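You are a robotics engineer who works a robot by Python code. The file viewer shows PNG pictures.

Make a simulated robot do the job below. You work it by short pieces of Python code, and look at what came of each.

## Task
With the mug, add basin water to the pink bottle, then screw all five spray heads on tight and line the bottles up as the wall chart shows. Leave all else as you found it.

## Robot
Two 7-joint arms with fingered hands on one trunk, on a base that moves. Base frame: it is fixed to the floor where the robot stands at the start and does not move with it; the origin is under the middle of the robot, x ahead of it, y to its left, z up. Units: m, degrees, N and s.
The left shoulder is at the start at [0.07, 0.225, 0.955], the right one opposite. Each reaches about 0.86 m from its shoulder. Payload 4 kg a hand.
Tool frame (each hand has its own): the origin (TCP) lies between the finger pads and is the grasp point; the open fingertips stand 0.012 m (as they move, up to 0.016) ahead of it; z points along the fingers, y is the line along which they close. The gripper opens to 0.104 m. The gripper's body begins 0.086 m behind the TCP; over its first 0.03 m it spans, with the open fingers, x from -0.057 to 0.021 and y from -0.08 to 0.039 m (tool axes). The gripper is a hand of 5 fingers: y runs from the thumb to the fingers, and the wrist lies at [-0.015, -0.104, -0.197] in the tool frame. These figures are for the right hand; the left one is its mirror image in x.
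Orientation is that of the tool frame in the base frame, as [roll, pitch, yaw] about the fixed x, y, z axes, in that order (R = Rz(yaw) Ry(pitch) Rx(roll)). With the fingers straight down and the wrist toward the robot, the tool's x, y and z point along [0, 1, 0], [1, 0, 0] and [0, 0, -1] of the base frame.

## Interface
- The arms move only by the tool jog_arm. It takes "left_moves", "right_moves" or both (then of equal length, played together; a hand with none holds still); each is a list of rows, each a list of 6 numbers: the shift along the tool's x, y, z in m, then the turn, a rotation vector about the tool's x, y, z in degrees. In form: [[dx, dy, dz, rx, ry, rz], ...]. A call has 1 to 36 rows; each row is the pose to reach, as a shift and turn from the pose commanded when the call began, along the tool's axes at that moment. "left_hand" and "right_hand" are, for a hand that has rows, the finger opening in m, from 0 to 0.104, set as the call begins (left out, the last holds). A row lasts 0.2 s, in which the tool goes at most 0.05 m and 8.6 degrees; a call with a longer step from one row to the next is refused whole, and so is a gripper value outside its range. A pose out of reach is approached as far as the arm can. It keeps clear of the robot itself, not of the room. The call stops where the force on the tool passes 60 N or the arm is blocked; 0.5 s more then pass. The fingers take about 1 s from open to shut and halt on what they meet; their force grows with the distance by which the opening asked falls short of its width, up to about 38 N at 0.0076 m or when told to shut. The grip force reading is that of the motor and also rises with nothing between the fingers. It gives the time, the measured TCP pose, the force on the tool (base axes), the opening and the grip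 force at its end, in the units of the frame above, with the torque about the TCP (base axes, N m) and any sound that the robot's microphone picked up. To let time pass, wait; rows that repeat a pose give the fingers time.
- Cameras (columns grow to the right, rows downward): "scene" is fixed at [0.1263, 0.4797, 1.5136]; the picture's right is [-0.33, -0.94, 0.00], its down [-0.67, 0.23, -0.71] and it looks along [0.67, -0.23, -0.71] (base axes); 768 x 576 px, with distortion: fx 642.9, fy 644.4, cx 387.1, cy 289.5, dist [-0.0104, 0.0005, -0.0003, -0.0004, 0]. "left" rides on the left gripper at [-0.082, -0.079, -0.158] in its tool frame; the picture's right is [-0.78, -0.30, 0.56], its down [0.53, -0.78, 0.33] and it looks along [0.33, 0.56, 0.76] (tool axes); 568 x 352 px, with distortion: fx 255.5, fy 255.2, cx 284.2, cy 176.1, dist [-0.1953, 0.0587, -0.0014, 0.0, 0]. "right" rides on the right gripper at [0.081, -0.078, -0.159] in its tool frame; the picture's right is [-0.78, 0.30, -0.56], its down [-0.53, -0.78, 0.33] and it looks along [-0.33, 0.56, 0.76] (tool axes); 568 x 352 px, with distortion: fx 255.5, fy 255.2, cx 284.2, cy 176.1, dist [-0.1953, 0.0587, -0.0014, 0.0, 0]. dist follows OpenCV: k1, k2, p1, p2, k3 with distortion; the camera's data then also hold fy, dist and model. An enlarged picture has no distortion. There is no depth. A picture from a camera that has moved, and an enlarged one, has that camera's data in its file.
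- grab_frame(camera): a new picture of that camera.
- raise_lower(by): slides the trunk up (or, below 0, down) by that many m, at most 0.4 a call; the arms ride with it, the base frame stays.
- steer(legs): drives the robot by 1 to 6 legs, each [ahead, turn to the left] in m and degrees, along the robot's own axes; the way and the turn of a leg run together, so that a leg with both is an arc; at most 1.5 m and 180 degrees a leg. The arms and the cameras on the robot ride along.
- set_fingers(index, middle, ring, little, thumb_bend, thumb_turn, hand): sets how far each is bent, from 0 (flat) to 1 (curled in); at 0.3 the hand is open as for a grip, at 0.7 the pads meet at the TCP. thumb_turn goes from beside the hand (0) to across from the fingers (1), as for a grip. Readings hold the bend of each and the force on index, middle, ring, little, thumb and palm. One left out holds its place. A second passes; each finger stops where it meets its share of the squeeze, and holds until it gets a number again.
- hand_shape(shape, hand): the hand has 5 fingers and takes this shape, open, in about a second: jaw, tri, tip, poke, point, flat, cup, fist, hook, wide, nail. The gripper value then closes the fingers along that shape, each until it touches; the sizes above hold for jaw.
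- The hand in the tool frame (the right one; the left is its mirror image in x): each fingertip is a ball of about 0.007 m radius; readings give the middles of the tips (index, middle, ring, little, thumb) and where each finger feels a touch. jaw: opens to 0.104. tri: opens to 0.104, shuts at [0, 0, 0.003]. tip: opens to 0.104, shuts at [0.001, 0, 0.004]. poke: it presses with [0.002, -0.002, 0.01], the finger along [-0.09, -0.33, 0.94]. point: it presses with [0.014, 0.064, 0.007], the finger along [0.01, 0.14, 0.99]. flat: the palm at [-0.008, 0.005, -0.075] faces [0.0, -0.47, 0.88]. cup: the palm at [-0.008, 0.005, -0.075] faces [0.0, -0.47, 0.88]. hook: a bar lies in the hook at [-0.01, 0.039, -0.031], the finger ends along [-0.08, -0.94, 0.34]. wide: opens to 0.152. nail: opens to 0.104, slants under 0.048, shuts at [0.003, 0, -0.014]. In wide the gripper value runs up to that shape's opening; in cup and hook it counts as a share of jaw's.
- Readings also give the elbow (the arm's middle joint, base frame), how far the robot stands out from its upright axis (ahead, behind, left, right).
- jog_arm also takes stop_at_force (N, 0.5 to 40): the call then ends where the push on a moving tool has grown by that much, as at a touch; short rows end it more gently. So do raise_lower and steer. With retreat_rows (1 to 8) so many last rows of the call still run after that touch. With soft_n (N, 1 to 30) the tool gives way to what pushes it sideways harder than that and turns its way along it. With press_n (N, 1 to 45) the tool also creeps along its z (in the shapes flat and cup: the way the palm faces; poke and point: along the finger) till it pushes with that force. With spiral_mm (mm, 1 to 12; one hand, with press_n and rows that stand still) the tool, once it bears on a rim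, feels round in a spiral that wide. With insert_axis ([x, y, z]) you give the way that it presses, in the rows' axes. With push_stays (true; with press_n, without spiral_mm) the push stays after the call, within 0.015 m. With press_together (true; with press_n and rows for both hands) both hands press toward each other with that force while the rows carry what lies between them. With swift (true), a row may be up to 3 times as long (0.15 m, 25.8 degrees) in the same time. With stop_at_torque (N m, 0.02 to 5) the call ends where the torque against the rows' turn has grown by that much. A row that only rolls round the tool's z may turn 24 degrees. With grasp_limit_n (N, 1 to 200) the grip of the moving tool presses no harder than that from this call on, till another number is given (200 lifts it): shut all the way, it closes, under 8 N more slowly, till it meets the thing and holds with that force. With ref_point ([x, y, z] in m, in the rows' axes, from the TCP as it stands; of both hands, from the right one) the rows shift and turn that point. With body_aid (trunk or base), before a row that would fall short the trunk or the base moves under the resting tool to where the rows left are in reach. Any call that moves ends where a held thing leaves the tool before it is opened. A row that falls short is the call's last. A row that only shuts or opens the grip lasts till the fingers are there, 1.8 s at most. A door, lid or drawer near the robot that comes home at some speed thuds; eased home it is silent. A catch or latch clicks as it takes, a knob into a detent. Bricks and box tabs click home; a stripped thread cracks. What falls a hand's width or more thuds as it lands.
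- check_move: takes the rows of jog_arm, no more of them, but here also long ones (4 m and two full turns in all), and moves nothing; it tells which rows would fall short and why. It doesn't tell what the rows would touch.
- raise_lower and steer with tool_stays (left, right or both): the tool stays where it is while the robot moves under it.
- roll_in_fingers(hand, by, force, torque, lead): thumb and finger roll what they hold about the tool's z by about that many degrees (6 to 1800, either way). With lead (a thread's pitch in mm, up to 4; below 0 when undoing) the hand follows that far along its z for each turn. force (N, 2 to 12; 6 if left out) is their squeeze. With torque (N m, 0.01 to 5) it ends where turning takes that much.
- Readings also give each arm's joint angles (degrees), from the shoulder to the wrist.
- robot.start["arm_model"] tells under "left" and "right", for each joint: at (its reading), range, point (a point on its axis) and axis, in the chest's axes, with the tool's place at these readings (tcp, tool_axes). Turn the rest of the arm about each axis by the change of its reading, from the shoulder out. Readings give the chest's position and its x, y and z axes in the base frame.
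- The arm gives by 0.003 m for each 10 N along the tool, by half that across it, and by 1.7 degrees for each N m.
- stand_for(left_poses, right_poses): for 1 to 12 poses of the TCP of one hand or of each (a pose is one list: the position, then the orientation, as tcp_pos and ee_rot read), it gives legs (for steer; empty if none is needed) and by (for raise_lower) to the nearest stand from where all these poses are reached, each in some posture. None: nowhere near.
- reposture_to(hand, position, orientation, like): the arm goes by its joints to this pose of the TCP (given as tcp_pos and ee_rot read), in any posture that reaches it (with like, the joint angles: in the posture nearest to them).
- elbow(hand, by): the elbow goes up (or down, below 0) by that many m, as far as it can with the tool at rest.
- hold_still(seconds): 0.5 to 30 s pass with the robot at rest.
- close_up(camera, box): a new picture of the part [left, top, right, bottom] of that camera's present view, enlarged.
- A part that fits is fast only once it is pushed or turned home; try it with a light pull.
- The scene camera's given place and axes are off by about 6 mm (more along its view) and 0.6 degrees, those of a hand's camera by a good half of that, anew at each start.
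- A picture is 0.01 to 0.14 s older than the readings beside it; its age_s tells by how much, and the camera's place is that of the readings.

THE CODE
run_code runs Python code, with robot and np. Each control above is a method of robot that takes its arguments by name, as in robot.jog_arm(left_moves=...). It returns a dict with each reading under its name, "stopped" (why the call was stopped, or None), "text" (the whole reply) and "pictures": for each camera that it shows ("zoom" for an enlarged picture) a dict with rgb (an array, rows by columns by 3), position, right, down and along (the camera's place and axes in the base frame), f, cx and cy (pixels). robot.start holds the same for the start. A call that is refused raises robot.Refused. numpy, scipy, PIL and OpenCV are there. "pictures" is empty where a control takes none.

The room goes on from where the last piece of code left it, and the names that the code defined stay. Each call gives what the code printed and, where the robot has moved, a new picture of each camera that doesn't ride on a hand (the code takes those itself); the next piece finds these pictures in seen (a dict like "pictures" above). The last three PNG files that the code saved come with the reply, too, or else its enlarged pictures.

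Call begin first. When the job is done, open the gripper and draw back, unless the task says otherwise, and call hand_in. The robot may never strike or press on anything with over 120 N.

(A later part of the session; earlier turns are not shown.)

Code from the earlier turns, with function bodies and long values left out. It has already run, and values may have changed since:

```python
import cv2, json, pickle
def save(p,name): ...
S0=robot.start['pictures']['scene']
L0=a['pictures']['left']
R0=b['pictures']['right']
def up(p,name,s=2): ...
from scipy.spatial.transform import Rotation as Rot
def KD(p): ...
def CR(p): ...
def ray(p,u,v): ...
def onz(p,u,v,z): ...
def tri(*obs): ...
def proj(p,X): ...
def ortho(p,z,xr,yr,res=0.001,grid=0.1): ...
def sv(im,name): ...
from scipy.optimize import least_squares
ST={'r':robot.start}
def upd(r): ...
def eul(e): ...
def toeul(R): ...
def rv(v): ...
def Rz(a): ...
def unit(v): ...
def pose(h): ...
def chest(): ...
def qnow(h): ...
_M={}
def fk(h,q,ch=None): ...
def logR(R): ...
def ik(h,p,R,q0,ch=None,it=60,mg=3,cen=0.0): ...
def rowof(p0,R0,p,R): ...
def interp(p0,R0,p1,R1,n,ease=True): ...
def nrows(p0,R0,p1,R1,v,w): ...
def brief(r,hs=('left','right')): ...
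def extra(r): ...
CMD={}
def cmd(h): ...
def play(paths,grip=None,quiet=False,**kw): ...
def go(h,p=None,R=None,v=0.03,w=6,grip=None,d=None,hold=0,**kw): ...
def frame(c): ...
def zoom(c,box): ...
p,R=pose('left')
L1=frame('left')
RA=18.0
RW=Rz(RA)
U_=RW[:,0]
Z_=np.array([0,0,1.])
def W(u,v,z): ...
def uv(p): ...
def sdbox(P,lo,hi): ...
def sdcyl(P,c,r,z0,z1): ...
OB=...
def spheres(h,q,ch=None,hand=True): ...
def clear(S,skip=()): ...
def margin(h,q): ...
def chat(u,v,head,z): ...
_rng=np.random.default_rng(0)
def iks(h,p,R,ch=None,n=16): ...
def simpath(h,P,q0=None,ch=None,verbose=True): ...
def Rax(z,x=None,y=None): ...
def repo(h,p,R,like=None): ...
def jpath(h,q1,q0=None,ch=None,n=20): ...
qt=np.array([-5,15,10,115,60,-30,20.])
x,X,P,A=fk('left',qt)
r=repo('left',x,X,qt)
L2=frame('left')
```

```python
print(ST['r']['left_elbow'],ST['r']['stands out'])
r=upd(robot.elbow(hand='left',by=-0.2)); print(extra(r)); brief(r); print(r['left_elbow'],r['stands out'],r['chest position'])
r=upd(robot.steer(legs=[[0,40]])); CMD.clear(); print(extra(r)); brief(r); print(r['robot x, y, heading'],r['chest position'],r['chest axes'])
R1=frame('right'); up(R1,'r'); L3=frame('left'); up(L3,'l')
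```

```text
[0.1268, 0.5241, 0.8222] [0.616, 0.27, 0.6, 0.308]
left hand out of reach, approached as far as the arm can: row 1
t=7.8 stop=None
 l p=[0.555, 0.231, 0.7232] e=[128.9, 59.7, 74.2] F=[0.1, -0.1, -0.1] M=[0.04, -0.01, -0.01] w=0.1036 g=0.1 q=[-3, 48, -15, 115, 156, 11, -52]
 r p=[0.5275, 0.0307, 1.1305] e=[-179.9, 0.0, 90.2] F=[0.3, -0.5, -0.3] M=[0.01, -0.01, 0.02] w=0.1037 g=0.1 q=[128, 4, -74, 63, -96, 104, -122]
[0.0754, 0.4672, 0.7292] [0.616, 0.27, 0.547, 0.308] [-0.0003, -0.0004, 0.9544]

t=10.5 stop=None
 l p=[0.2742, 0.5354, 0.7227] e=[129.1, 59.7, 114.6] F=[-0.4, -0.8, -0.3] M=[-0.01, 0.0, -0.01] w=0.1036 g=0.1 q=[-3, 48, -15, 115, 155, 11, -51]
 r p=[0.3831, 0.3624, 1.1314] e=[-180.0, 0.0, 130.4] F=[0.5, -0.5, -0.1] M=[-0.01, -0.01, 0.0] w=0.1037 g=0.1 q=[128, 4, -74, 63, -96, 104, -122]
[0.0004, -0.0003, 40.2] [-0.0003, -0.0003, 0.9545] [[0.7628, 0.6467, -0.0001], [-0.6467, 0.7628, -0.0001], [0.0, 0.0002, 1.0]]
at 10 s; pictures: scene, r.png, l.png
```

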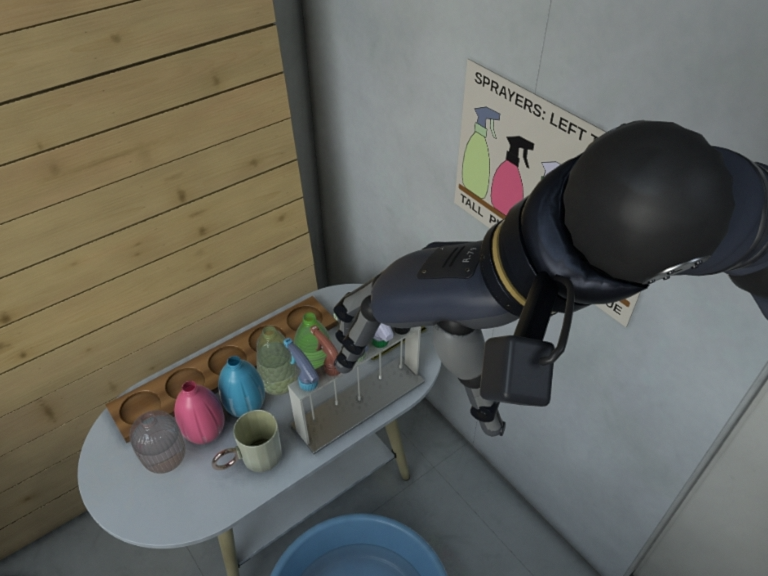

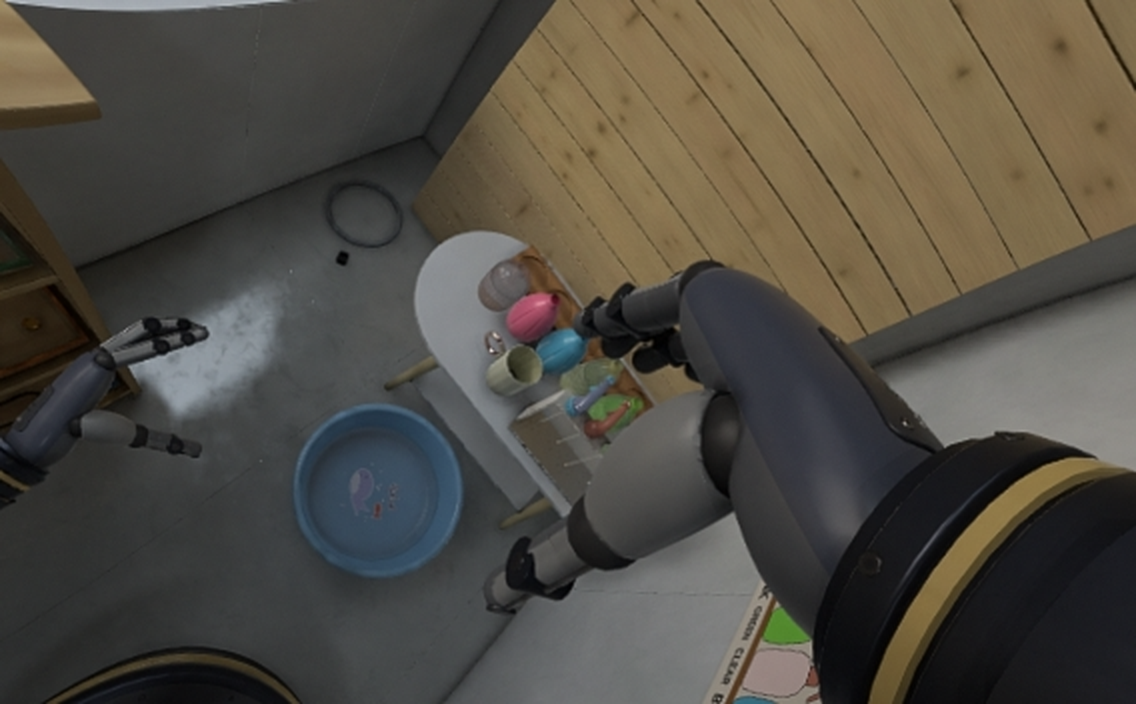

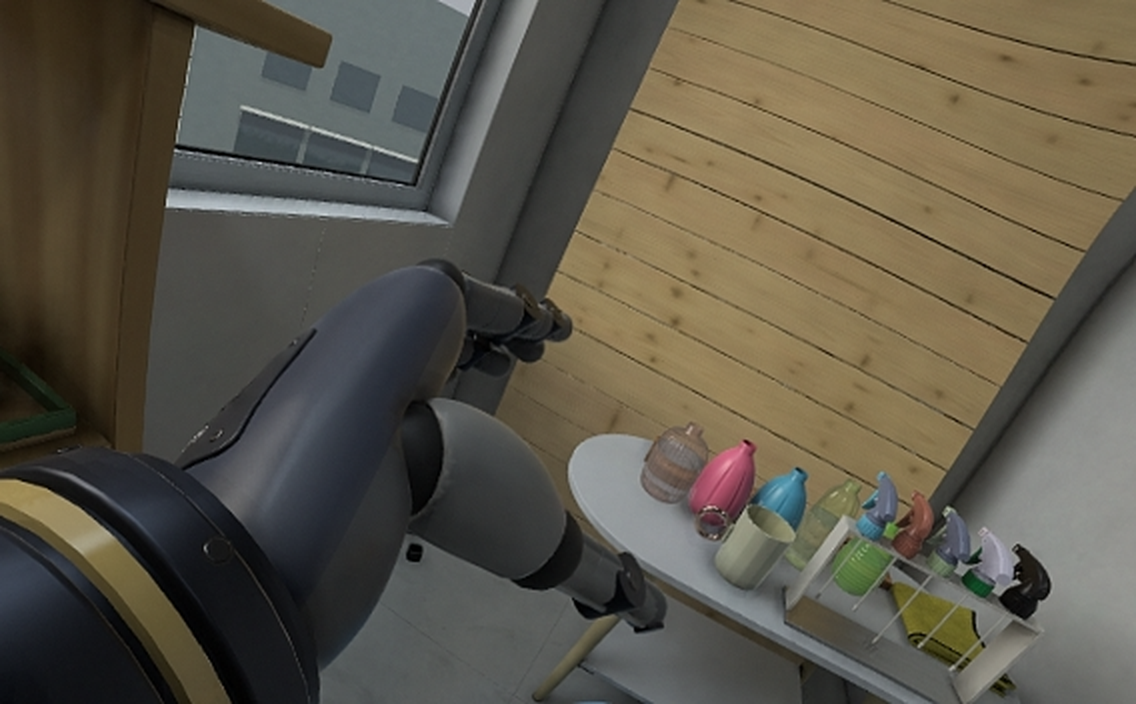

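```python
X,e=tri((R1,100/2,112/2),(L3,328/2,50/2)); print('shelf top',uv(X),e)
X,e=tri((R1,138/2,393/2),(L1,658/2,563/2)); print('shelf foot',uv(X),e)
X,e=tri((R1,342/2,258/2),(L1,670/2,296/2),(L3,414/2,552/2)); print('black',uv(X),e)
def circfit(obs,x0,fixz=None):
    # obs: list of (pic,[(u,v)...]); horizontal circle
    def f(x):
        z=x[2] if fixz is None else fixz
        return np.array([np.hypot(*(onz(p,u,v,z)[:2]-x[:2]))-x[3] for p,pts in obs for u,v in pts])
    s=least_squares(f,x0); return s.x,np.abs(s.fun).max()
h2=lambda L:[(a/2,b/2) for a,b in L]
c,e=circfit([(R1,h2([(293,490),(378,404),(463,490),(378,577)])),(R0,h2([(29,425),(150,327),(258,420),(140,518)])),(L0,h2([(666,360),(820,222),(954,345),(800,490)])),(L1,h2([(815,430),(935,310),(1106,445),(965,559)]))],[0.58,0.37,0.12,0.19])
print('basin rim',c,uv(c[:3]),e)
c,e=circfit([(L0,h2([(706,370),(815,268),(921,365)])),(L1,h2([(846,440),(935,347),(1054,445),(955,535)]))],[0.58,0.37,0.05,0.15])
print('water',c,uv(c[:3]),e)
for qt in ([10,15,-10,110,0,-50,0],[10,15,-10,110,90,-20,0],[10,15,-10,110,-90,-20,0],[20,15,10,100,0,-70,0],[20,15,10,100,0,-70,180],[20,15,10,100,0,-70,90]):
    qt=np.array(qt,float); x,X,P,A=fk('right',qt); print(qt,uv(x),'x',uv(X[:,0]),'z',uv(X[:,2]),uv(P[3]),jpath('right',qt))
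```

```text
shelf top [0.4916 0.663  0.8317] [0.0014 0.0014]
shelf foot [0.4063 0.6562 0.0534] [0.004 0.004]
black [1.0001 0.7177 0.0169] [0.0062 0.0068 0.0007]
basin rim [0.5932 0.3747 0.1113 0.1971] [0.68   0.1731 0.1113] 0.009328274443817147
water [0.5837 0.3698 0.0498 0.1569] [0.6694 0.1713 0.0498] 0.004828564482041248
[ 10.  15. -10. 110.   0. -50.   0.] [0.6529 0.0216 0.6476] x [-0.4782  0.8322 -0.2809] z [ 0.5617  0.0438 -0.8262] [ 0.2502 -0.2295  0.6431] (0.09, 'door', 6, np.float64(1.0))
[ 10.  15. -10. 110.  90. -20.   0.] [0.5562 0.1409 0.8328] x [-0.5255 -0.0148  0.8507] z [-0.0178  0.9999  0.0064] [ 0.2502 -0.2295  0.6431] (0.09, 'door', 6, np.float64(1.0))
[ 10.  15. -10. 110. -90. -20.   0.] [ 0.6758 -0.0393  0.8682] x [ 0.5256  0.0148 -0.8506] z [ 0.7843 -0.3959  0.4777] [ 0.2502 -0.2295  0.6431] (0.09, 'door', 6, np.float64(1.0))
[ 20.  15.  10. 100.   0. -70.   0.] [ 0.7213 -0.1472  0.6487] x [-0.1292  0.9752 -0.1799] z [ 0.2903 -0.1363 -0.9472] [ 0.3012 -0.2159  0.6625] (0.087, 'wall', 7, np.float64(1.0))
[ 20.  15.  10. 100.   0. -70. 180.] [ 0.7663 -0.1609  0.7093] x [ 0.1292 -0.9752  0.1799] z [ 0.9915  0.1303 -0.0059] [ 0.3012 -0.2159  0.6625] (0.057, 'wall', 17, np.float64(1.0))
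[ 20.  15.  10. 100.   0. -70.  90.] [ 0.748  -0.1164  0.6844] x [0.5826 0.2215 0.7821] z [ 0.5631  0.5839 -0.5848] [ 0.3012 -0.2159  0.6625] (0.087, 'wall', 7, np.float64(1.0))
at 10 s; pictures: none, as the robot has not moved
```

```python
OB['shelf']=('b',[-1,0.65,-1],[0.42,2,0.85]); OB['shelftop']=('b',[-1,0.65,0.79],[0.50,2,0.86])
OB['basin']=('c',(0.675,0.172),0.2,0,0.118)
qt=np.array([15,20,-10,105,0,-50,0.]); x,X,P,A=fk('right',qt); print(uv(x),jpath('right',qt))
r=repo('right',x,X,qt); brief(r); print(r['stands out'],uv(r['right_elbow']))
```

```text
[ 0.6975 -0.0137  0.6594] (0.074, 'door', 6, np.float64(1.0))
t=14.7 stop=None
 l p=[0.2743, 0.5353, 0.7227] e=[129.1, 59.7, 114.5] F=[-1.1, -0.4, -0.1] M=[0.01, 0.0, -0.03] w=0.1036 g=0.1 q=[-3, 48, -15, 115, 155, 11, -51]
 r p=[0.6678, 0.2012, 0.6589] e=[149.5, 21.6, 135.3] F=[0.4, 0.3, 0.9] M=[-0.01, -0.04, 0.03] w=0.1038 g=0.0 q=[14, 19, -9, 105, 0, -50, -1]
[0.702, 0.27, 0.547, 0.398] [ 0.2791 -0.2457  0.6575]
at 15 s; pictures: scene
```

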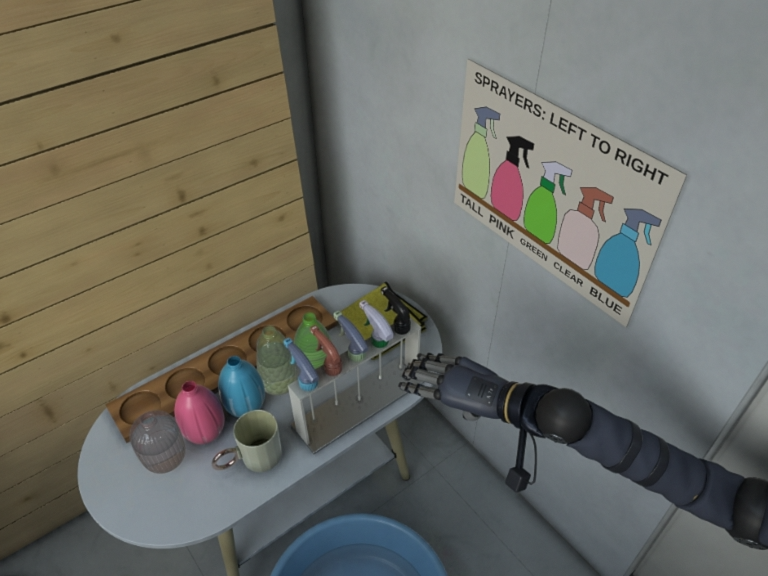

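```python
qt=np.array([20,22,-35,105,0,-50,0.]); x,X,P,A=fk('left',qt); print(uv(x),jpath('left',qt))
r=repo('left',x,X,qt); brief(r); print(r['stands out'],uv(r['left_elbow']))
def base():
    c,C=chest(); b=uv(c); return np.array([b[0],b[1],np.degrees(np.arctan2(C[1,0],C[0,0]))-RA,b[2]])
def simdrive(legs,z=None):
    u,v,hd,z0=base(); z=z0 if z is None else z; worst={}
    for a,t in legs:
        n=max(2,int(abs(t)/4+abs(a)/0.02))
        for i in range(n):
            hd+=t/n/2; u+=a/n*np.cos(np.radians(hd)); v+=a/n*np.sin(np.radians(hd)); hd+=t/n/2
            ch=chat(u,v,hd,z)
            for h in ('left','right'):
                q=qnow(h); x,X,_,_=fk(h,q,ch); S=np.vstack([spheres(h,q,ch),np.r_[x,0.06]])
                c=clear(S)
                if h not in worst or c[0]<worst[h][0]: worst[h]=c
            c=clear(np.array([np.r_[W(u,v,0.1),0.27]]),skip=('floor',))
            if 'b' not in worst or c[0]<worst['b'][0]: worst['b']=c
    print('end',np.round([u,v,hd],3),worst); return worst
def legs_to(u,v,hd,back=False):
    b=base(); d=np.array([u,v])-b[:2]; L=np.linalg.norm(d); a=np.degrees(np.arctan2(d[1],d[0]))
    if back: a+=180; L=-L
    wrap=lambda x:(x+180)%360-180
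    return [[0,float(wrap(a-b[2]))],[float(L),0],[0,float(wrap(hd-a))]]
def drive(legs,**kw):
    r=upd(robot.steer(legs=legs,**kw)); CMD.clear(); print('drive',r['stopped'],extra(r),'base',base()); return r
def lift(by,**kw):
    r=upd(robot.raise_lower(by=float(by),**kw)); CMD.clear(); print('lift',r['stopped'],extra(r),'base',base()); return r
LG=legs_to(0.17,0.16,0); print(LG); simdrive(LG,z=1.03)
```

```text
[0.5178 0.3359 0.6157] (0.135, 'shelf', 6, np.float64(0.0))
t=18.7 stop=None
 l p=[0.3887, 0.4806, 0.6157] e=[156.7, -28.9, 100.6] F=[-0.6, -0.2, -0.8] M=[-0.02, -0.01, -0.03] w=0.1036 g=0.1 q=[20, 22, -34, 105, 0, -50, 0]
 r p=[0.668, 0.2025, 0.6602] e=[149.4, 21.7, 135.3] F=[0.1, 0.3, -0.5] M=[0.0, -0.04, -0.02] w=0.1038 g=0.0 q=[15, 19, -9, 105, 0, -50, -1]
[0.702, 0.27, 0.411, 0.398] [0.0474 0.3855 0.6697]
[[0, 20.96062951181375], [0.2343065504696391, 0], [0, -43.23938127997715]]
end [0.17 0.16 0.  ] {'left': (-0.004, 'shelftop', 16), 'right': (0.088, 'wall', 6), 'b': (0.035, 'basin', 0)}
at 19 s; pictures: scene
```

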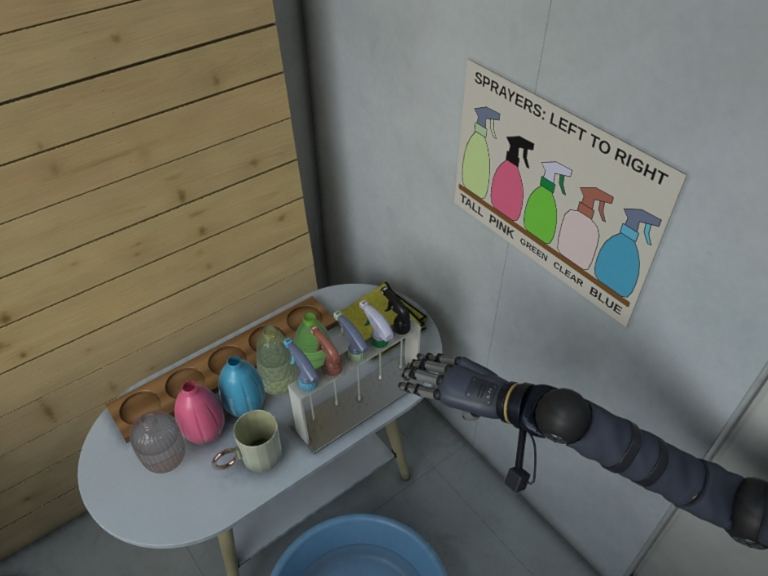

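```python
r=go('left',d=W(0.04,-0.13,0)); brief(r,('left',))
w=simdrive(LG,z=1.02)
if min(w['left'][0],w['right'][0])>0.05:
    lift(0.07); r=drive(LG); brief(r)
    R2=frame('right'); up(R2,'r'); L4=frame('left'); up(L4,'l')
```

```text
>> left joints allow a turn about the tool's z of: [210.0, -30.0]
t=20.4 stop=None
 l p=[0.4652, 0.3695, 0.6177] e=[156.7, -28.9, 100.6] F=[-0.3, 0.5, -0.2] M=[0.01, 0.0, 0.03] w=0.1036 g=0.0 q=[26, 7, -48, 97, -16, -58, 10]
end [0.17 0.16 0.  ] {'left': (0.101, 'shelf', 6), 'right': (0.088, 'wall', 6), 'b': (0.035, 'basin', 0)}
lift None  base [-0.0003 -0.0002 22.2788  1.0224]
drive None  base [ 0.171   0.1602 -0.567   1.0225]
t=26.8 stop=None
 l p=[0.6854, 0.363, 0.6863] e=[156.7, -28.8, 77.8] F=[0.5, -0.3, 0.2] M=[0.0, 0.01, 0.01] w=0.1036 g=0.1 q=[26, 7, -48, 98, -16, -58, 11]
 r p=[0.8066, 0.133, 0.7291] e=[149.7, 21.9, 112.5] F=[-0.4, 0.1, -1.1] M=[-0.01, 0.0, -0.01] w=0.1038 g=0.0 q=[15, 20, -10, 105, 0, -50, 0]
at 27 s; pictures: scene, r.png, l.png
```

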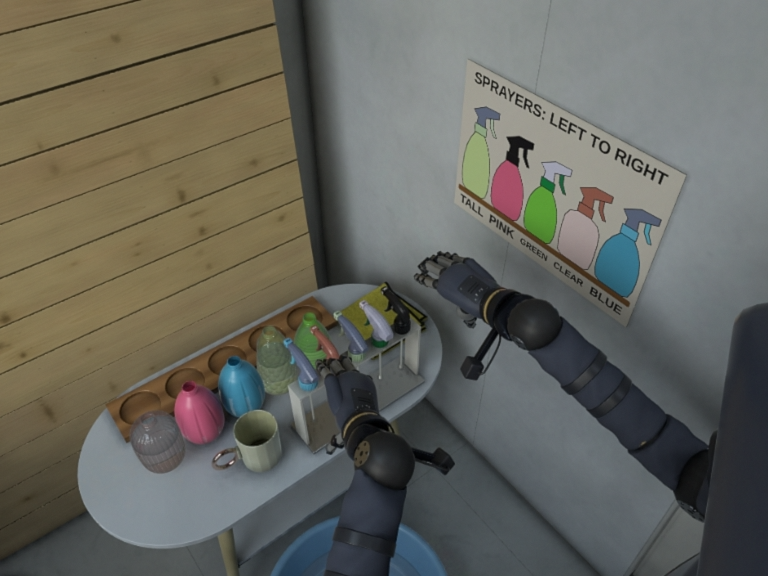

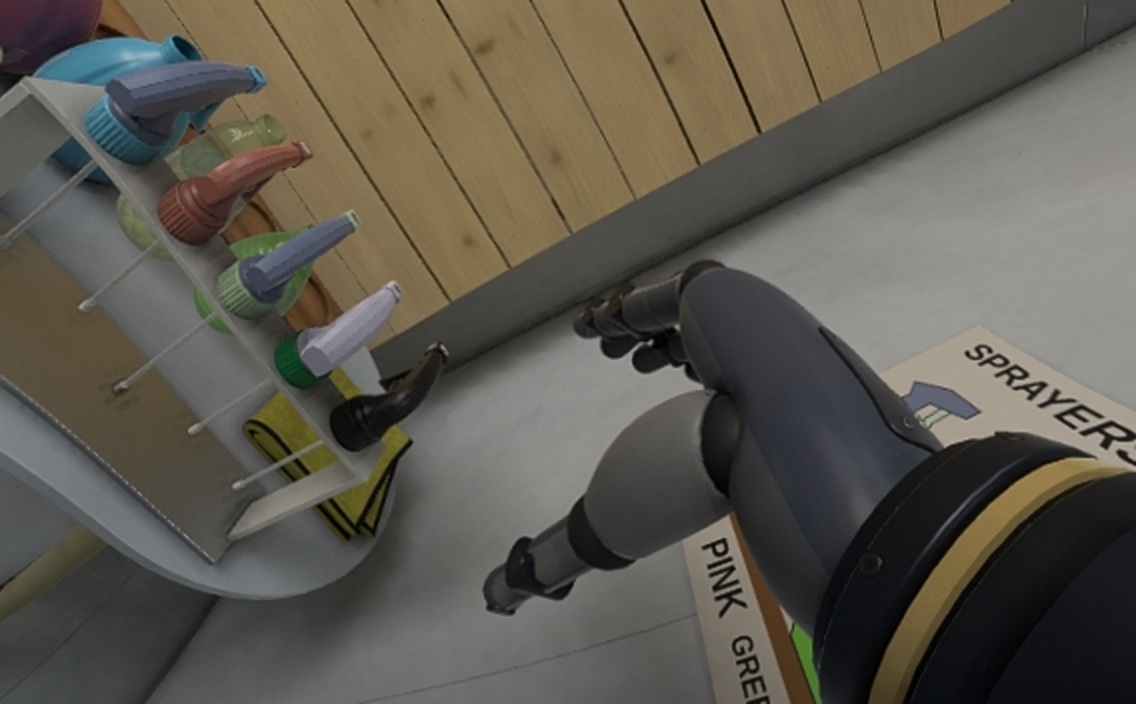

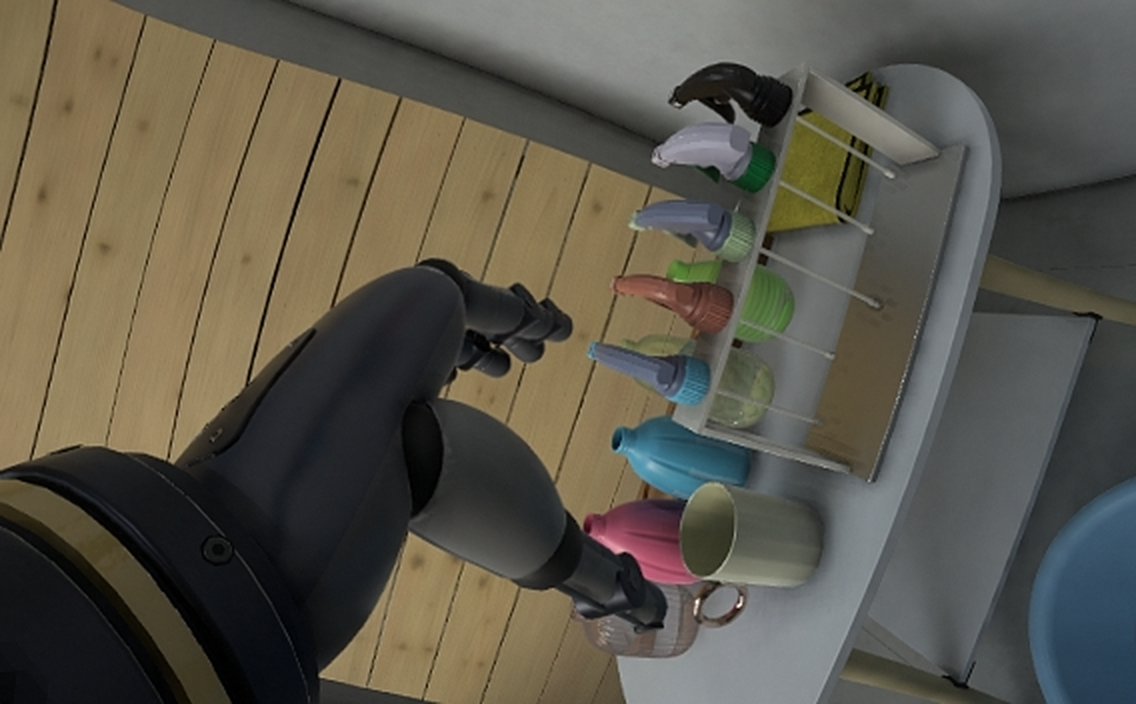

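```python
OB['stuff']=('b',[0.88,-0.2,0.39],[1.15,0.42,0.62])
def ori(h,hd,tilt,roll=0):
    R=RW@Rz(hd)@rv([0,tilt,0]); z=R[:,0]; upv=R[:,2]
    return Rax(z,x=upv if h=='right' else -upv)@Rz(roll)
def line(h,p,R,v=0.03,w=6,start=None):
    p0,R0=cmd(h) if start is None else start; return interp(p0,R0,p,R,nrows(p0,R0,p,R,v,w))
def sgo(h,p,R,minc=0.02,**kw):
    Q,me,w=simpath(h,line(h,p,R),verbose=False)
    if me>0.003 or w[0]<minc: print('NOT moved',h,'err %.4f'%me,w,np.round(Q[-1])); return None
    r=go(h,p,R,quiet=True,**kw)
    e=np.linalg.norm(pose(h)[0]-p)
    if r['stopped'] or e>0.004: print('short',h,r['stopped'],e,extra(r))
    return r
CAL={'left':[L0,L1,L2,L3,L4],'right':[R0,R1,R2]}
for (u,v,z,hd,t,ro) in [(0.80,0.30,0.72,-90,90,0),(0.85,0.40,0.72,-55,70,0),(0.88,0.42,0.70,-40,40,0),(0.82,0.36,0.70,-70,35,0),(0.80,0.32,0.80,-100,60,0),(0.78,0.40,0.74,-75,75,0)]:
    r=sgo('left',W(u,v,z),ori('left',hd,t,ro))
    if r: CAL['left'].append(frame('left')); print(qnow('left').round(),clear(spheres('left',qnow('left'))))
def sheet(ps,name,cols=2):
    ims=[p['rgb'] if isinstance(p,dict) else p for p in ps]
    while len(ims)%cols: ims.append(np.zeros_like(ims[0]))
    sv(np.vstack([np.hstack(ims[i:i+cols]) for i in range(0,len(ims),cols)]),name)
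sheet(CAL['left'][5:],'l')
```

```text
[ 37.  13. -26.  93.  12. -88.  26.] (0.147, 'shelftop', 6)
[ 34.  12.  -9.  87.   4. -80.  49.] (0.147, 'shelf', 6)
[ 24.  13.  -4.  86.   5. -50.  73.] (0.109, 'stuff', 16)
[ 20.  28. -12.  88.  53. -42.  43.] (0.062, 'shelf', 6)
[ 45.  33. -27.  90.  62. -73.  27.] (0.041, 'shelftop', 6)
NOT moved left err 0.0000 (0.01, 'shelftop', 6, 6) [ 36.  40. -30. 102.  34. -77.  52.]
at 38 s; pictures: scene, l.png
```

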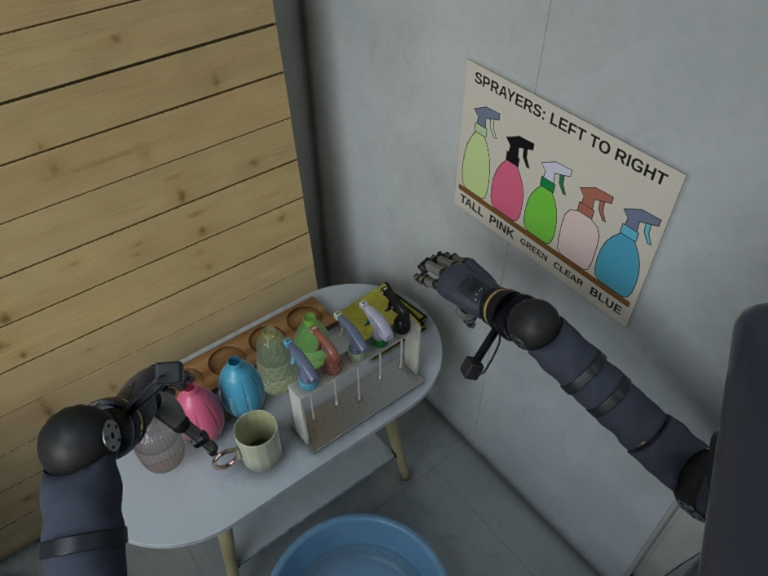

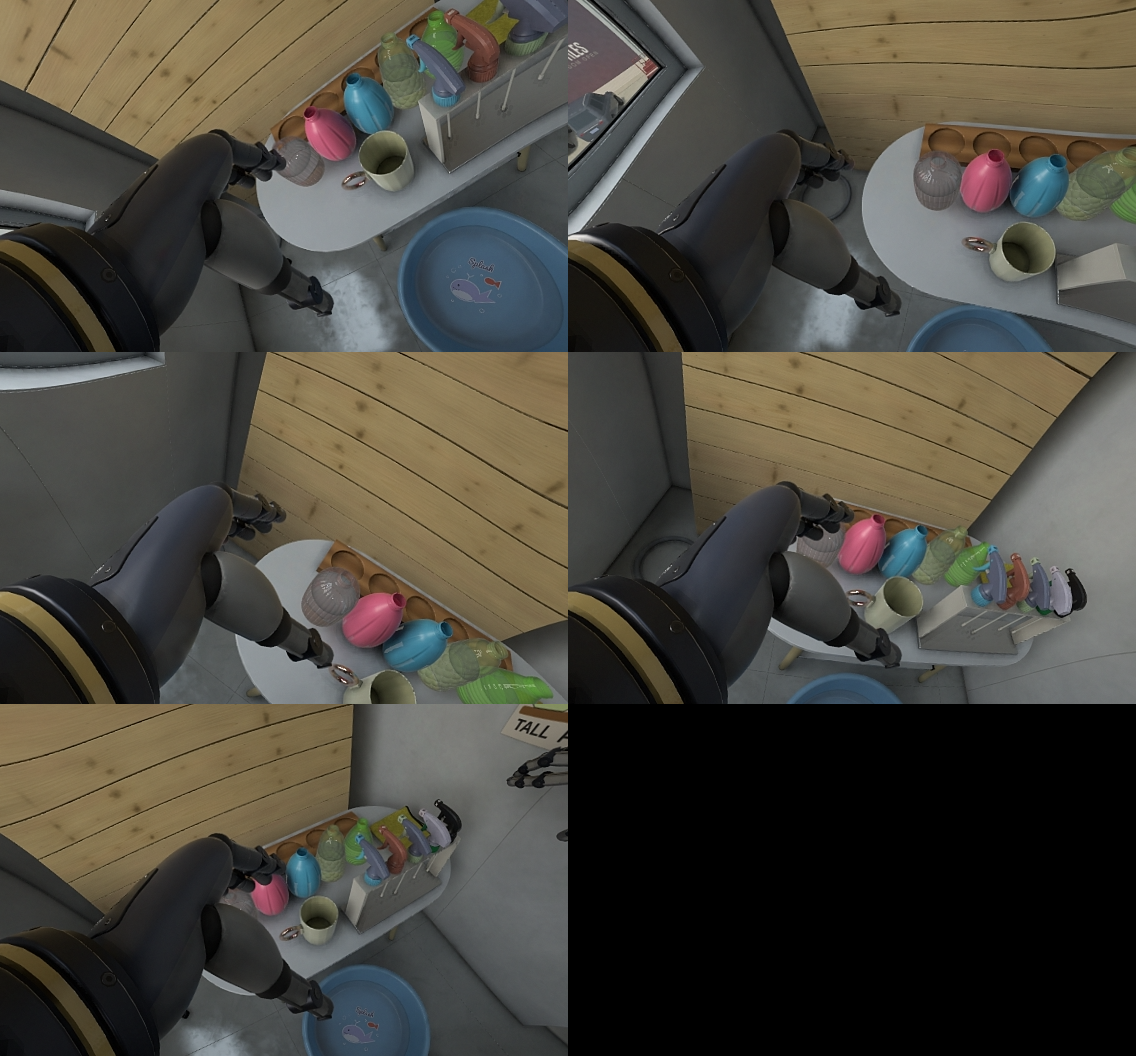

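```python
r=sgo('left',W(0.80,0.42,0.70),ori('left',-60,70,0)) 
print(qnow('left'),clear(spheres('left',qnow('left'))))
if r is None:
    r=sgo('left',W(0.85,0.36,0.72),ori('left',-60,70,0)); print(qnow('left'),clear(spheres('left',qnow('left'))))
for (u,v,z,hd,t,ro) in [(0.80,0.0,0.74,90,85,0),(0.85,0.02,0.74,60,70,0),(0.88,0.0,0.73,45,50,0),(0.84,0.08,0.72,70,40,0),(0.80,0.08,0.78,95,65,0),(0.85,0.12,0.72,60,75,0)]:
    r=sgo('right',W(u,v,z),ori('right',hd,t,ro),minc=0.04)
    if r: CAL['right'].append(frame('right')); print(qnow('right').round(),clear(spheres('right',qnow('right'))))
sheet(CAL['right'][3:],'r')
```

```text
[ 30.8  36.  -27.2  97.7  23.5 -73.5  65. ] (0.025, 'shelf', 6)
[ 37.  12. -20.  94.  16. -88.  23.] (0.146, 'wall', 6)
[ 42.  12. -28.  86.   8. -82.  62.] (0.147, 'wall', 6)
[ 35.  13. -24.  86.   2. -66.  82.] (0.134, 'stuff', 16)
[ 30.  18. -27.  89.  28. -49.  65.] (0.118, 'wall', 6)
[ 48.  24. -38.  92.  45. -73.  42.] (0.086, 'wall', 6)
[ 52.   6. -48.  75.   9. -84.  77.] (0.15, 'stuff', 16)
at 53 s; pictures: scene, r.png
```

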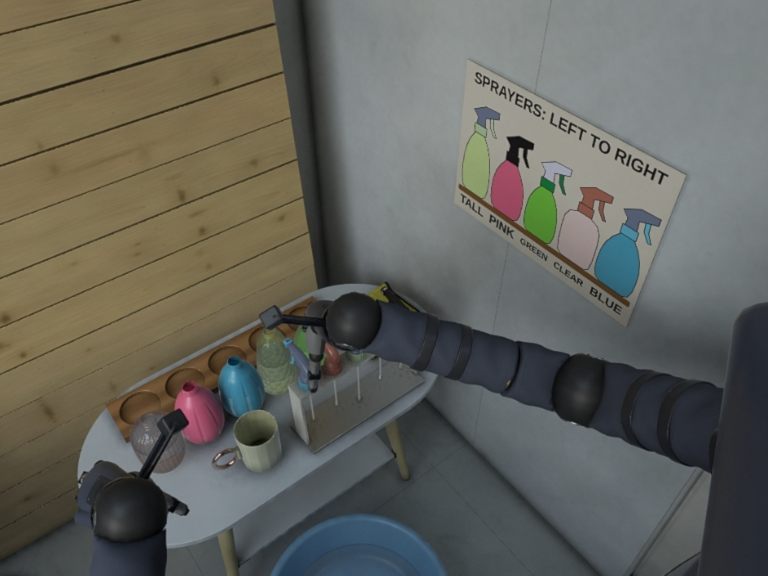

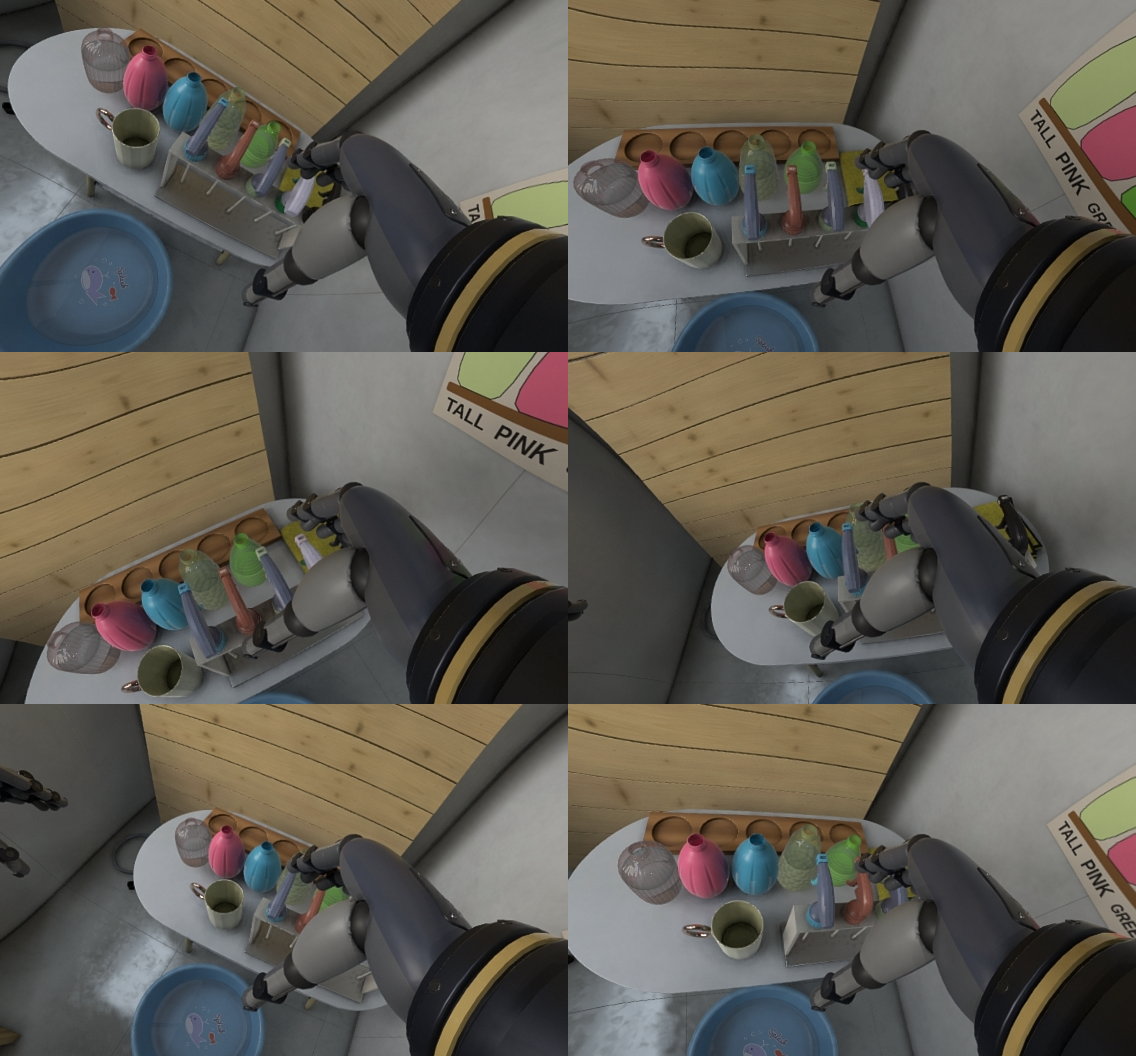

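```python
r=upd(robot.elbow(hand='left',by=-0.06)); print(extra(r),qnow('left'),clear(spheres('left',qnow('left'))))
views=[('scene',S0)]+[('left',p) for p in CAL['left']]+[('right',p) for p in CAL['right']]
polyL=np.array([(0,215),(85,215),(150,150),(215,122),(292,140),(292,190),(245,200),(290,250),(340,285),(338,322),(250,300),(205,275),(170,352),(0,352)])
def feats(c,p):
    g=cv2.cvtColor(p['rgb'],cv2.COLOR_RGB2GRAY); m=np.full(g.shape,255,np.uint8)
    if c=='left': cv2.fillPoly(m,[polyL],0)
    if c=='right': cv2.fillPoly(m,[np.c_[568-polyL[:,0],polyL[:,1]]],0)
    if c=='scene': m[:240,620:]=0
    g=cv2.createCLAHE(2.0,(4,4)).apply(g)
    k,d=cv2.SIFT_create(contrastThreshold=0.02,enable_precise_upscale=True).detectAndCompute(g,m)
    pts=np.array([x.pt for x in k]); K,D=KD(p)
    n=cv2.undistortPointsIter(pts[:,None],K,D,None,None,(3,100,1e-9))[:,0]
    b=np.c_[n,np.ones(len(n))]; b/=np.linalg.norm(b,axis=1)[:,None]
    d=np.sqrt(d/d.sum(1,keepdims=True)).astype(np.float32)
    return b,d
F=[feats(c,p) for c,p in views]; print([len(f[0]) for f in F])
bf=cv2.BFMatcher(); MT=[]
for i in range(len(views)):
    for j in range(i+1,len(views)):
        m=[a for a,b in bf.knnMatch(F[i][1],F[j][1],k=2) if a.distance<0.75*b.distance]
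        if not m: continue
        bi=F[i][0][[a.queryIdx for a in m]]; bj=F[j][0][[a.trainIdx for a in m]]
        di=bi@CR(views[i][1]).T; dj=bj@CR(views[j][1]).T; t=views[j][1]['position']-views[i][1]['position']
        n=np.cross(t,di); n/=np.linalg.norm(n,axis=1)[:,None]; ok=np.abs((n*dj).sum(1))<0.03
        if ok.sum()>=3: MT.append((i,j,bi[ok],bj[ok]))
print(len(MT),sum(len(m[2]) for m in MT))
ci={'scene':0,'left':1,'right':2}
C0=[(np.array(p['position']),CR(p)) for c,p in views]
def resid(x,prior=True):
    x=x.reshape(3,6); dR=[Rot.from_rotvec(a[3:]).as_matrix() for a in x]
    C=[(o+R@x[ci[c]][:3],R@dR[ci[c]]) for (c,p),(o,R) in zip(views,C0)]
    out=[]
    for i,j,bi,bj in MT:
        di=bi@C[i][1].T; dj=bj@C[j][1].T; t=unit(C[j][0]-C[i][0])
        a=np.cross(t,di); b=np.cross(t,dj)
        out.append((a*dj).sum(1)/np.sqrt((a*a).sum(1)+(b*b).sum(1))/0.0015)
    if prior: out.append((x/np.array([[.005]*3+[.008]*3,[.003]*3+[.005]*3,[.003]*3+[.005]*3])).ravel())
    return np.concatenate(out)
s=least_squares(resid,np.zeros(18),loss='cauchy',x_scale=0.003)
XC=s.x.reshape(3,6); print(np.c_[XC[:,:3]*1000,np.degrees(XC[:,3:])]); print(np.median(np.abs(resid(np.zeros(18)))),np.median(np.abs(s.fun)))
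sd=np.sqrt(np.diag(np.linalg.inv(s.jac.T@s.jac))).reshape(3,6); print(np.c_[sd[:,:3]*1000,np.degrees(sd[:,3:])])
print([sum(len(m[2]) for m in MT if k in m[:2]) for k in range(len(views))])
```

```text
[ 24.5  16.7  -5.3  97.7  10.8 -79.8  43.9] (0.12, 'shelf', 6)
[1186, 334, 494, 346, 460, 425, 563, 449, 363, 400, 434, 470, 504, 638, 580, 575, 544, 361, 496, 548]
170 3081
[[ 2.8487 -0.1988  2.557  -0.1851  0.1355  0.0294]
 [-4.3274 -2.0512 -0.622   0.1276  0.0377 -0.3668]
 [ 1.98    0.0032 -9.2237  0.0665 -0.0326 -0.3777]]
1.8671091775967439 0.7758027530340108
[[2.1278 1.9393 1.0801 0.0827 0.0927 0.036 ]
 [0.2691 0.3516 0.2281 0.0256 0.019  0.0177]
 [0.2956 0.3538 0.2854 0.0262 0.0227 0.019 ]]
[574, 206, 111, 180, 236, 156, 315, 249, 307, 311, 309, 226, 268, 130, 425, 474, 433, 424, 436, 392]
at 54 s; pictures: scene
```

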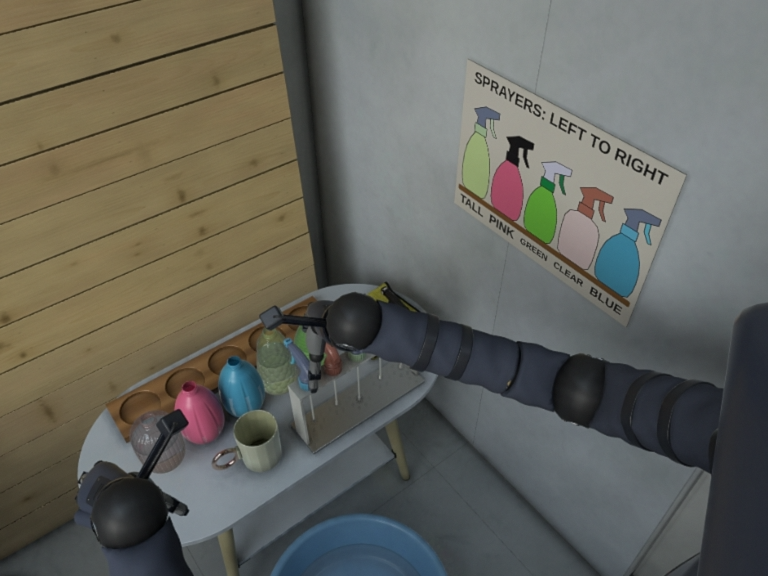

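```python
def fix(p,c):
    if p.get('fixed'): return p
    q=dict(p); R=CR(p); x=XC[ci[c]]; q['position']=np.array(p['position'])+R@x[:3]; R=R@Rot.from_rotvec(x[3:]).as_matrix()
    q['right'],q['down'],q['along']=R.T; q['fixed']=True; q['cam']=c; return q
def frame(c):
    r=upd(robot.grab_frame(camera=c)); return fix(r['pictures'][c],c)
def zoom(c,box): return fix(robot.close_up(camera=c,box=[int(b) for b in box])['pictures']['zoom'],c)
_nom={}
def zat(c,X,size):
    """enlarged picture around world point X, size = field width in m"""
    p=frame(c); u,v=proj(p,X)[0]; dist=np.linalg.norm(np.array(X)-p['position']); H,Wd=p['rgb'].shape[:2]
    w=max(p['f']*size/dist,Wd/6)/2; hh=w*H/Wd
    u=np.clip(u,w,Wd-w); v=np.clip(v,hh,H-hh)
    return zoom(c,[u-w,v-hh,u+w,v+hh])
def tips(h):
    p,R=pose(h); return p+np.array(ST['r'][h+'_fingertips'])@R.T
def draw(p,pts=(),lines=(),s=1,col=(255,255,0)):
    im=cv2.resize(p['rgb'],None,fx=s,fy=s,interpolation=cv2.INTER_CUBIC) if s!=1 else p['rgb'].copy()
    for X in pts:
        u,v=(proj(p,X)[0]+0.5)*s-0.5
        if abs(u)<1e4 and abs(v)<1e4: cv2.drawMarker(im,(int(round(u)),int(round(v))),col,cv2.MARKER_CROSS,9,1)
    for L in lines:
        q=(proj(p,L)+0.5)*s-0.5
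        if np.abs(q).max()<1e4: cv2.polylines(im,[np.round(q*16).astype(np.int32)],False,col,1,cv2.LINE_AA,4)
    return im
def circ(c,r,ax=(0,0,1),n=48):
    ax=unit(ax); a=unit(np.cross(ax,[1,0,0] if abs(ax[0])<0.9 else [0,1,0])); b=np.cross(ax,a); t=np.linspace(0,2*np.pi,n)[:,None]
    return np.array(c)+r*(np.cos(t)*a+np.sin(t)*b)
def ball(p,c,r): return circ(c,r,np.array(c)-p['position'])
S0f=fix(S0,'scene'); CL=[fix(p,'left') for p in CAL['left']]; CRt=[fix(p,'right') for p in CAL['right']]
print('pink',tri((S0f,189,386.5),(CL[0],424/2-.25,116/2-.25),(CRt[0],152/2-.25,110/2-.25)))
print('rack corner',tri((S0f,314,451),(CL[0],638/2,137/2),(CRt[0],206/2,279/2)))
ims=[]
for h in ('left','right'):
    T=tips(h); z=zoom(h,[170,130,430,330] if h=='left' else [150,130,410,330]); ims.append(draw(z,T,[ball(z,t,0.007) for t in T]))
sheet(ims,'a')
Z1=zat('right',W(1.0,0.26,0.47),0.30); Z2=zat('left',W(1.0,0.26,0.47),0.30); Z3=zat('right',W(0.95,0.06,0.56),0.2); Z4=zat('left',W(0.95,0.06,0.54),0.2)
sheet([Z1,Z2,Z3,Z4],'b')
```

```text
pink (array([0.9119, 0.5834, 0.5531]), array([0.0008, 0.0014, 0.0021]))
rack corner (array([0.7873, 0.3914, 0.4139]), array([0.003 , 0.0022, 0.0026]))
at 54 s; pictures: a.png, b.png
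```

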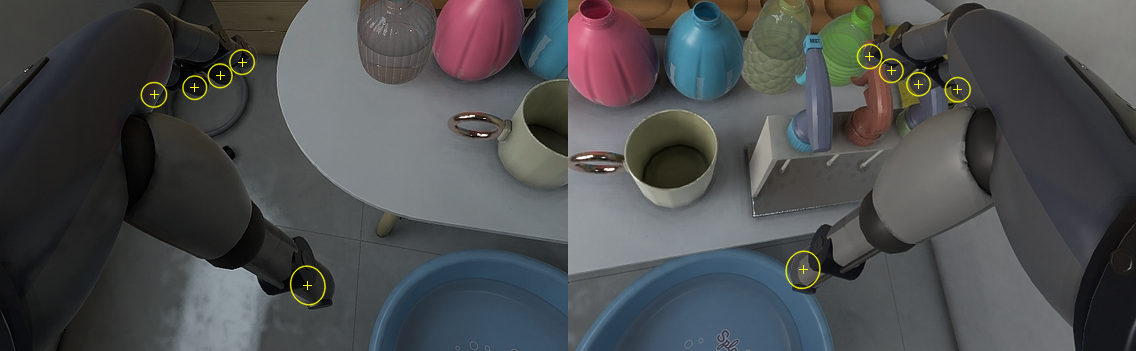

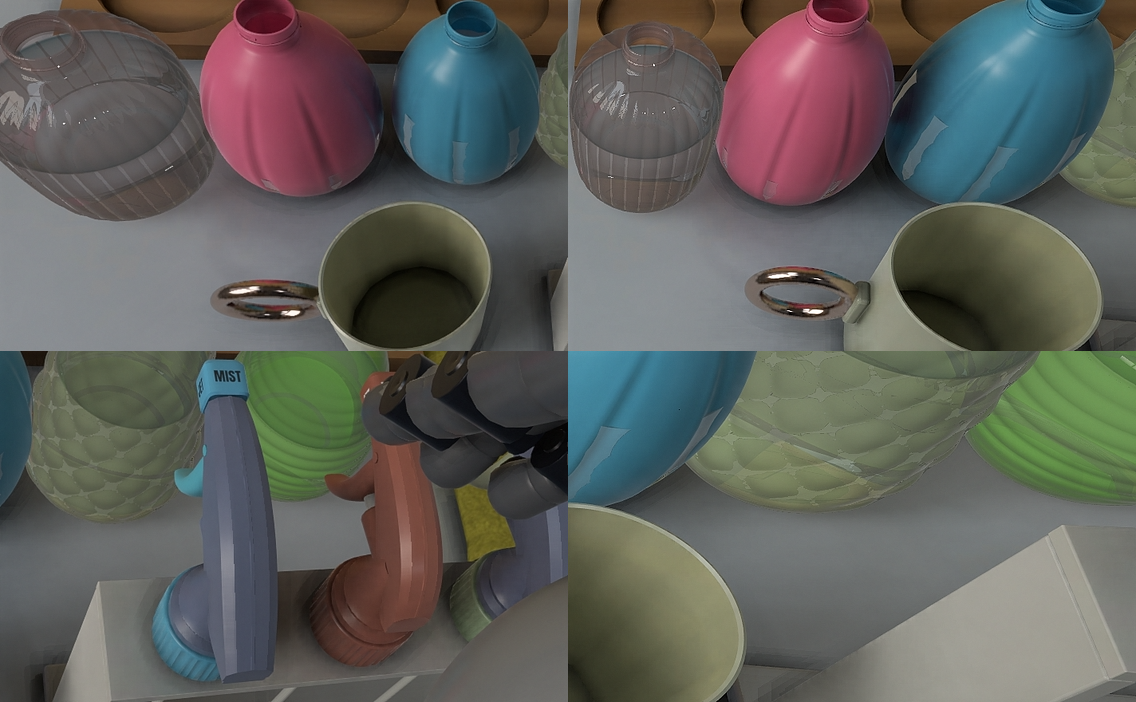

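```python
def crop(p,X,size,N=280,Ny=None,upv=None):
    Ny=Ny or N
    o=np.array(p['position'],float); a=unit(np.array(X)-o); upv=Z_ if upv is None else upv
    if abs(a@upv)>0.97: upv=U_
    r=unit(np.cross(a,upv)); d=np.cross(a,r); f=N*np.linalg.norm(X-o)/size
    q=dict(position=o,right=r,down=d,along=a,f=f,cx=(N-1)/2,cy=(Ny-1)/2,fixed=True)
    xs,ys=np.meshgrid((np.arange(N)-q['cx'])/f,(np.arange(Ny)-q['cy'])/f)
    c=(xs[...,None]*r+ys[...,None]*d+a)@CR(p); K,D=KD(p)
    x=c[...,0]/c[...,2]; y=c[...,1]/c[...,2]; r2=x*x+y*y; k=1+D[0]*r2+D[1]*r2*r2
    u=K[0,0]*(x*k+2*D[2]*x*y+D[3]*(r2+2*x*x))+K[0,2]; v=K[1,1]*(y*k+D[2]*(r2+2*y*y)+2*D[3]*x*y)+K[1,2]
    u[c[...,2]<0.01]=-10
    q['rgb']=cv2.remap(p['rgb'],u.astype(np.float32),v.astype(np.float32),cv2.INTER_CUBIC); return q
class Sheet:
    def __init__(s,ps,X,size,N=280,cols=4,name='a',pts=(),lines=(),Ny=None,gain=1.0):
        s.N=N; s.Ny=Ny or N; s.cols=cols; XX=X if isinstance(X,list) else [X]*len(ps)
        s.c=[crop(p,np.array(x),size,N,Ny) for p,x in zip(ps,XX)]
        for c in s.c: c['rgb']=np.clip(c['rgb']*float(gain),0,255).astype(np.uint8)
        s.show(name,pts,lines)
    def show(s,name,pts=(),lines=()): sheet([draw(c,pts,lines) for c in s.c],name,s.cols)
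    def ob(s,x,y): return (s.c[int(y//s.Ny)*s.cols+int(x//s.N)],x%s.N,y%s.Ny)
    def tri(s,*P): 
        X,e=tri(*[s.ob(*p) for p in P]); print('tri uv',uv(X),'err mm',np.round(e*1000,1)); return X
Xp=np.array([0.915,0.584,0.55])
VS=[S0f,CL[4],CL[5],CL[6],CL[7],CL[8],CRt[4],CRt[8]]
sh=Sheet(VS,Xp,0.08,lines=[circ(Xp,0.013)])
Xm=np.array([0.82,0.485,0.505])
sh2=Sheet(VS,Xm,0.14,name='b',lines=[circ(Xm,0.04)])
```

```text
at 54 s; pictures: a.png, b.png
```

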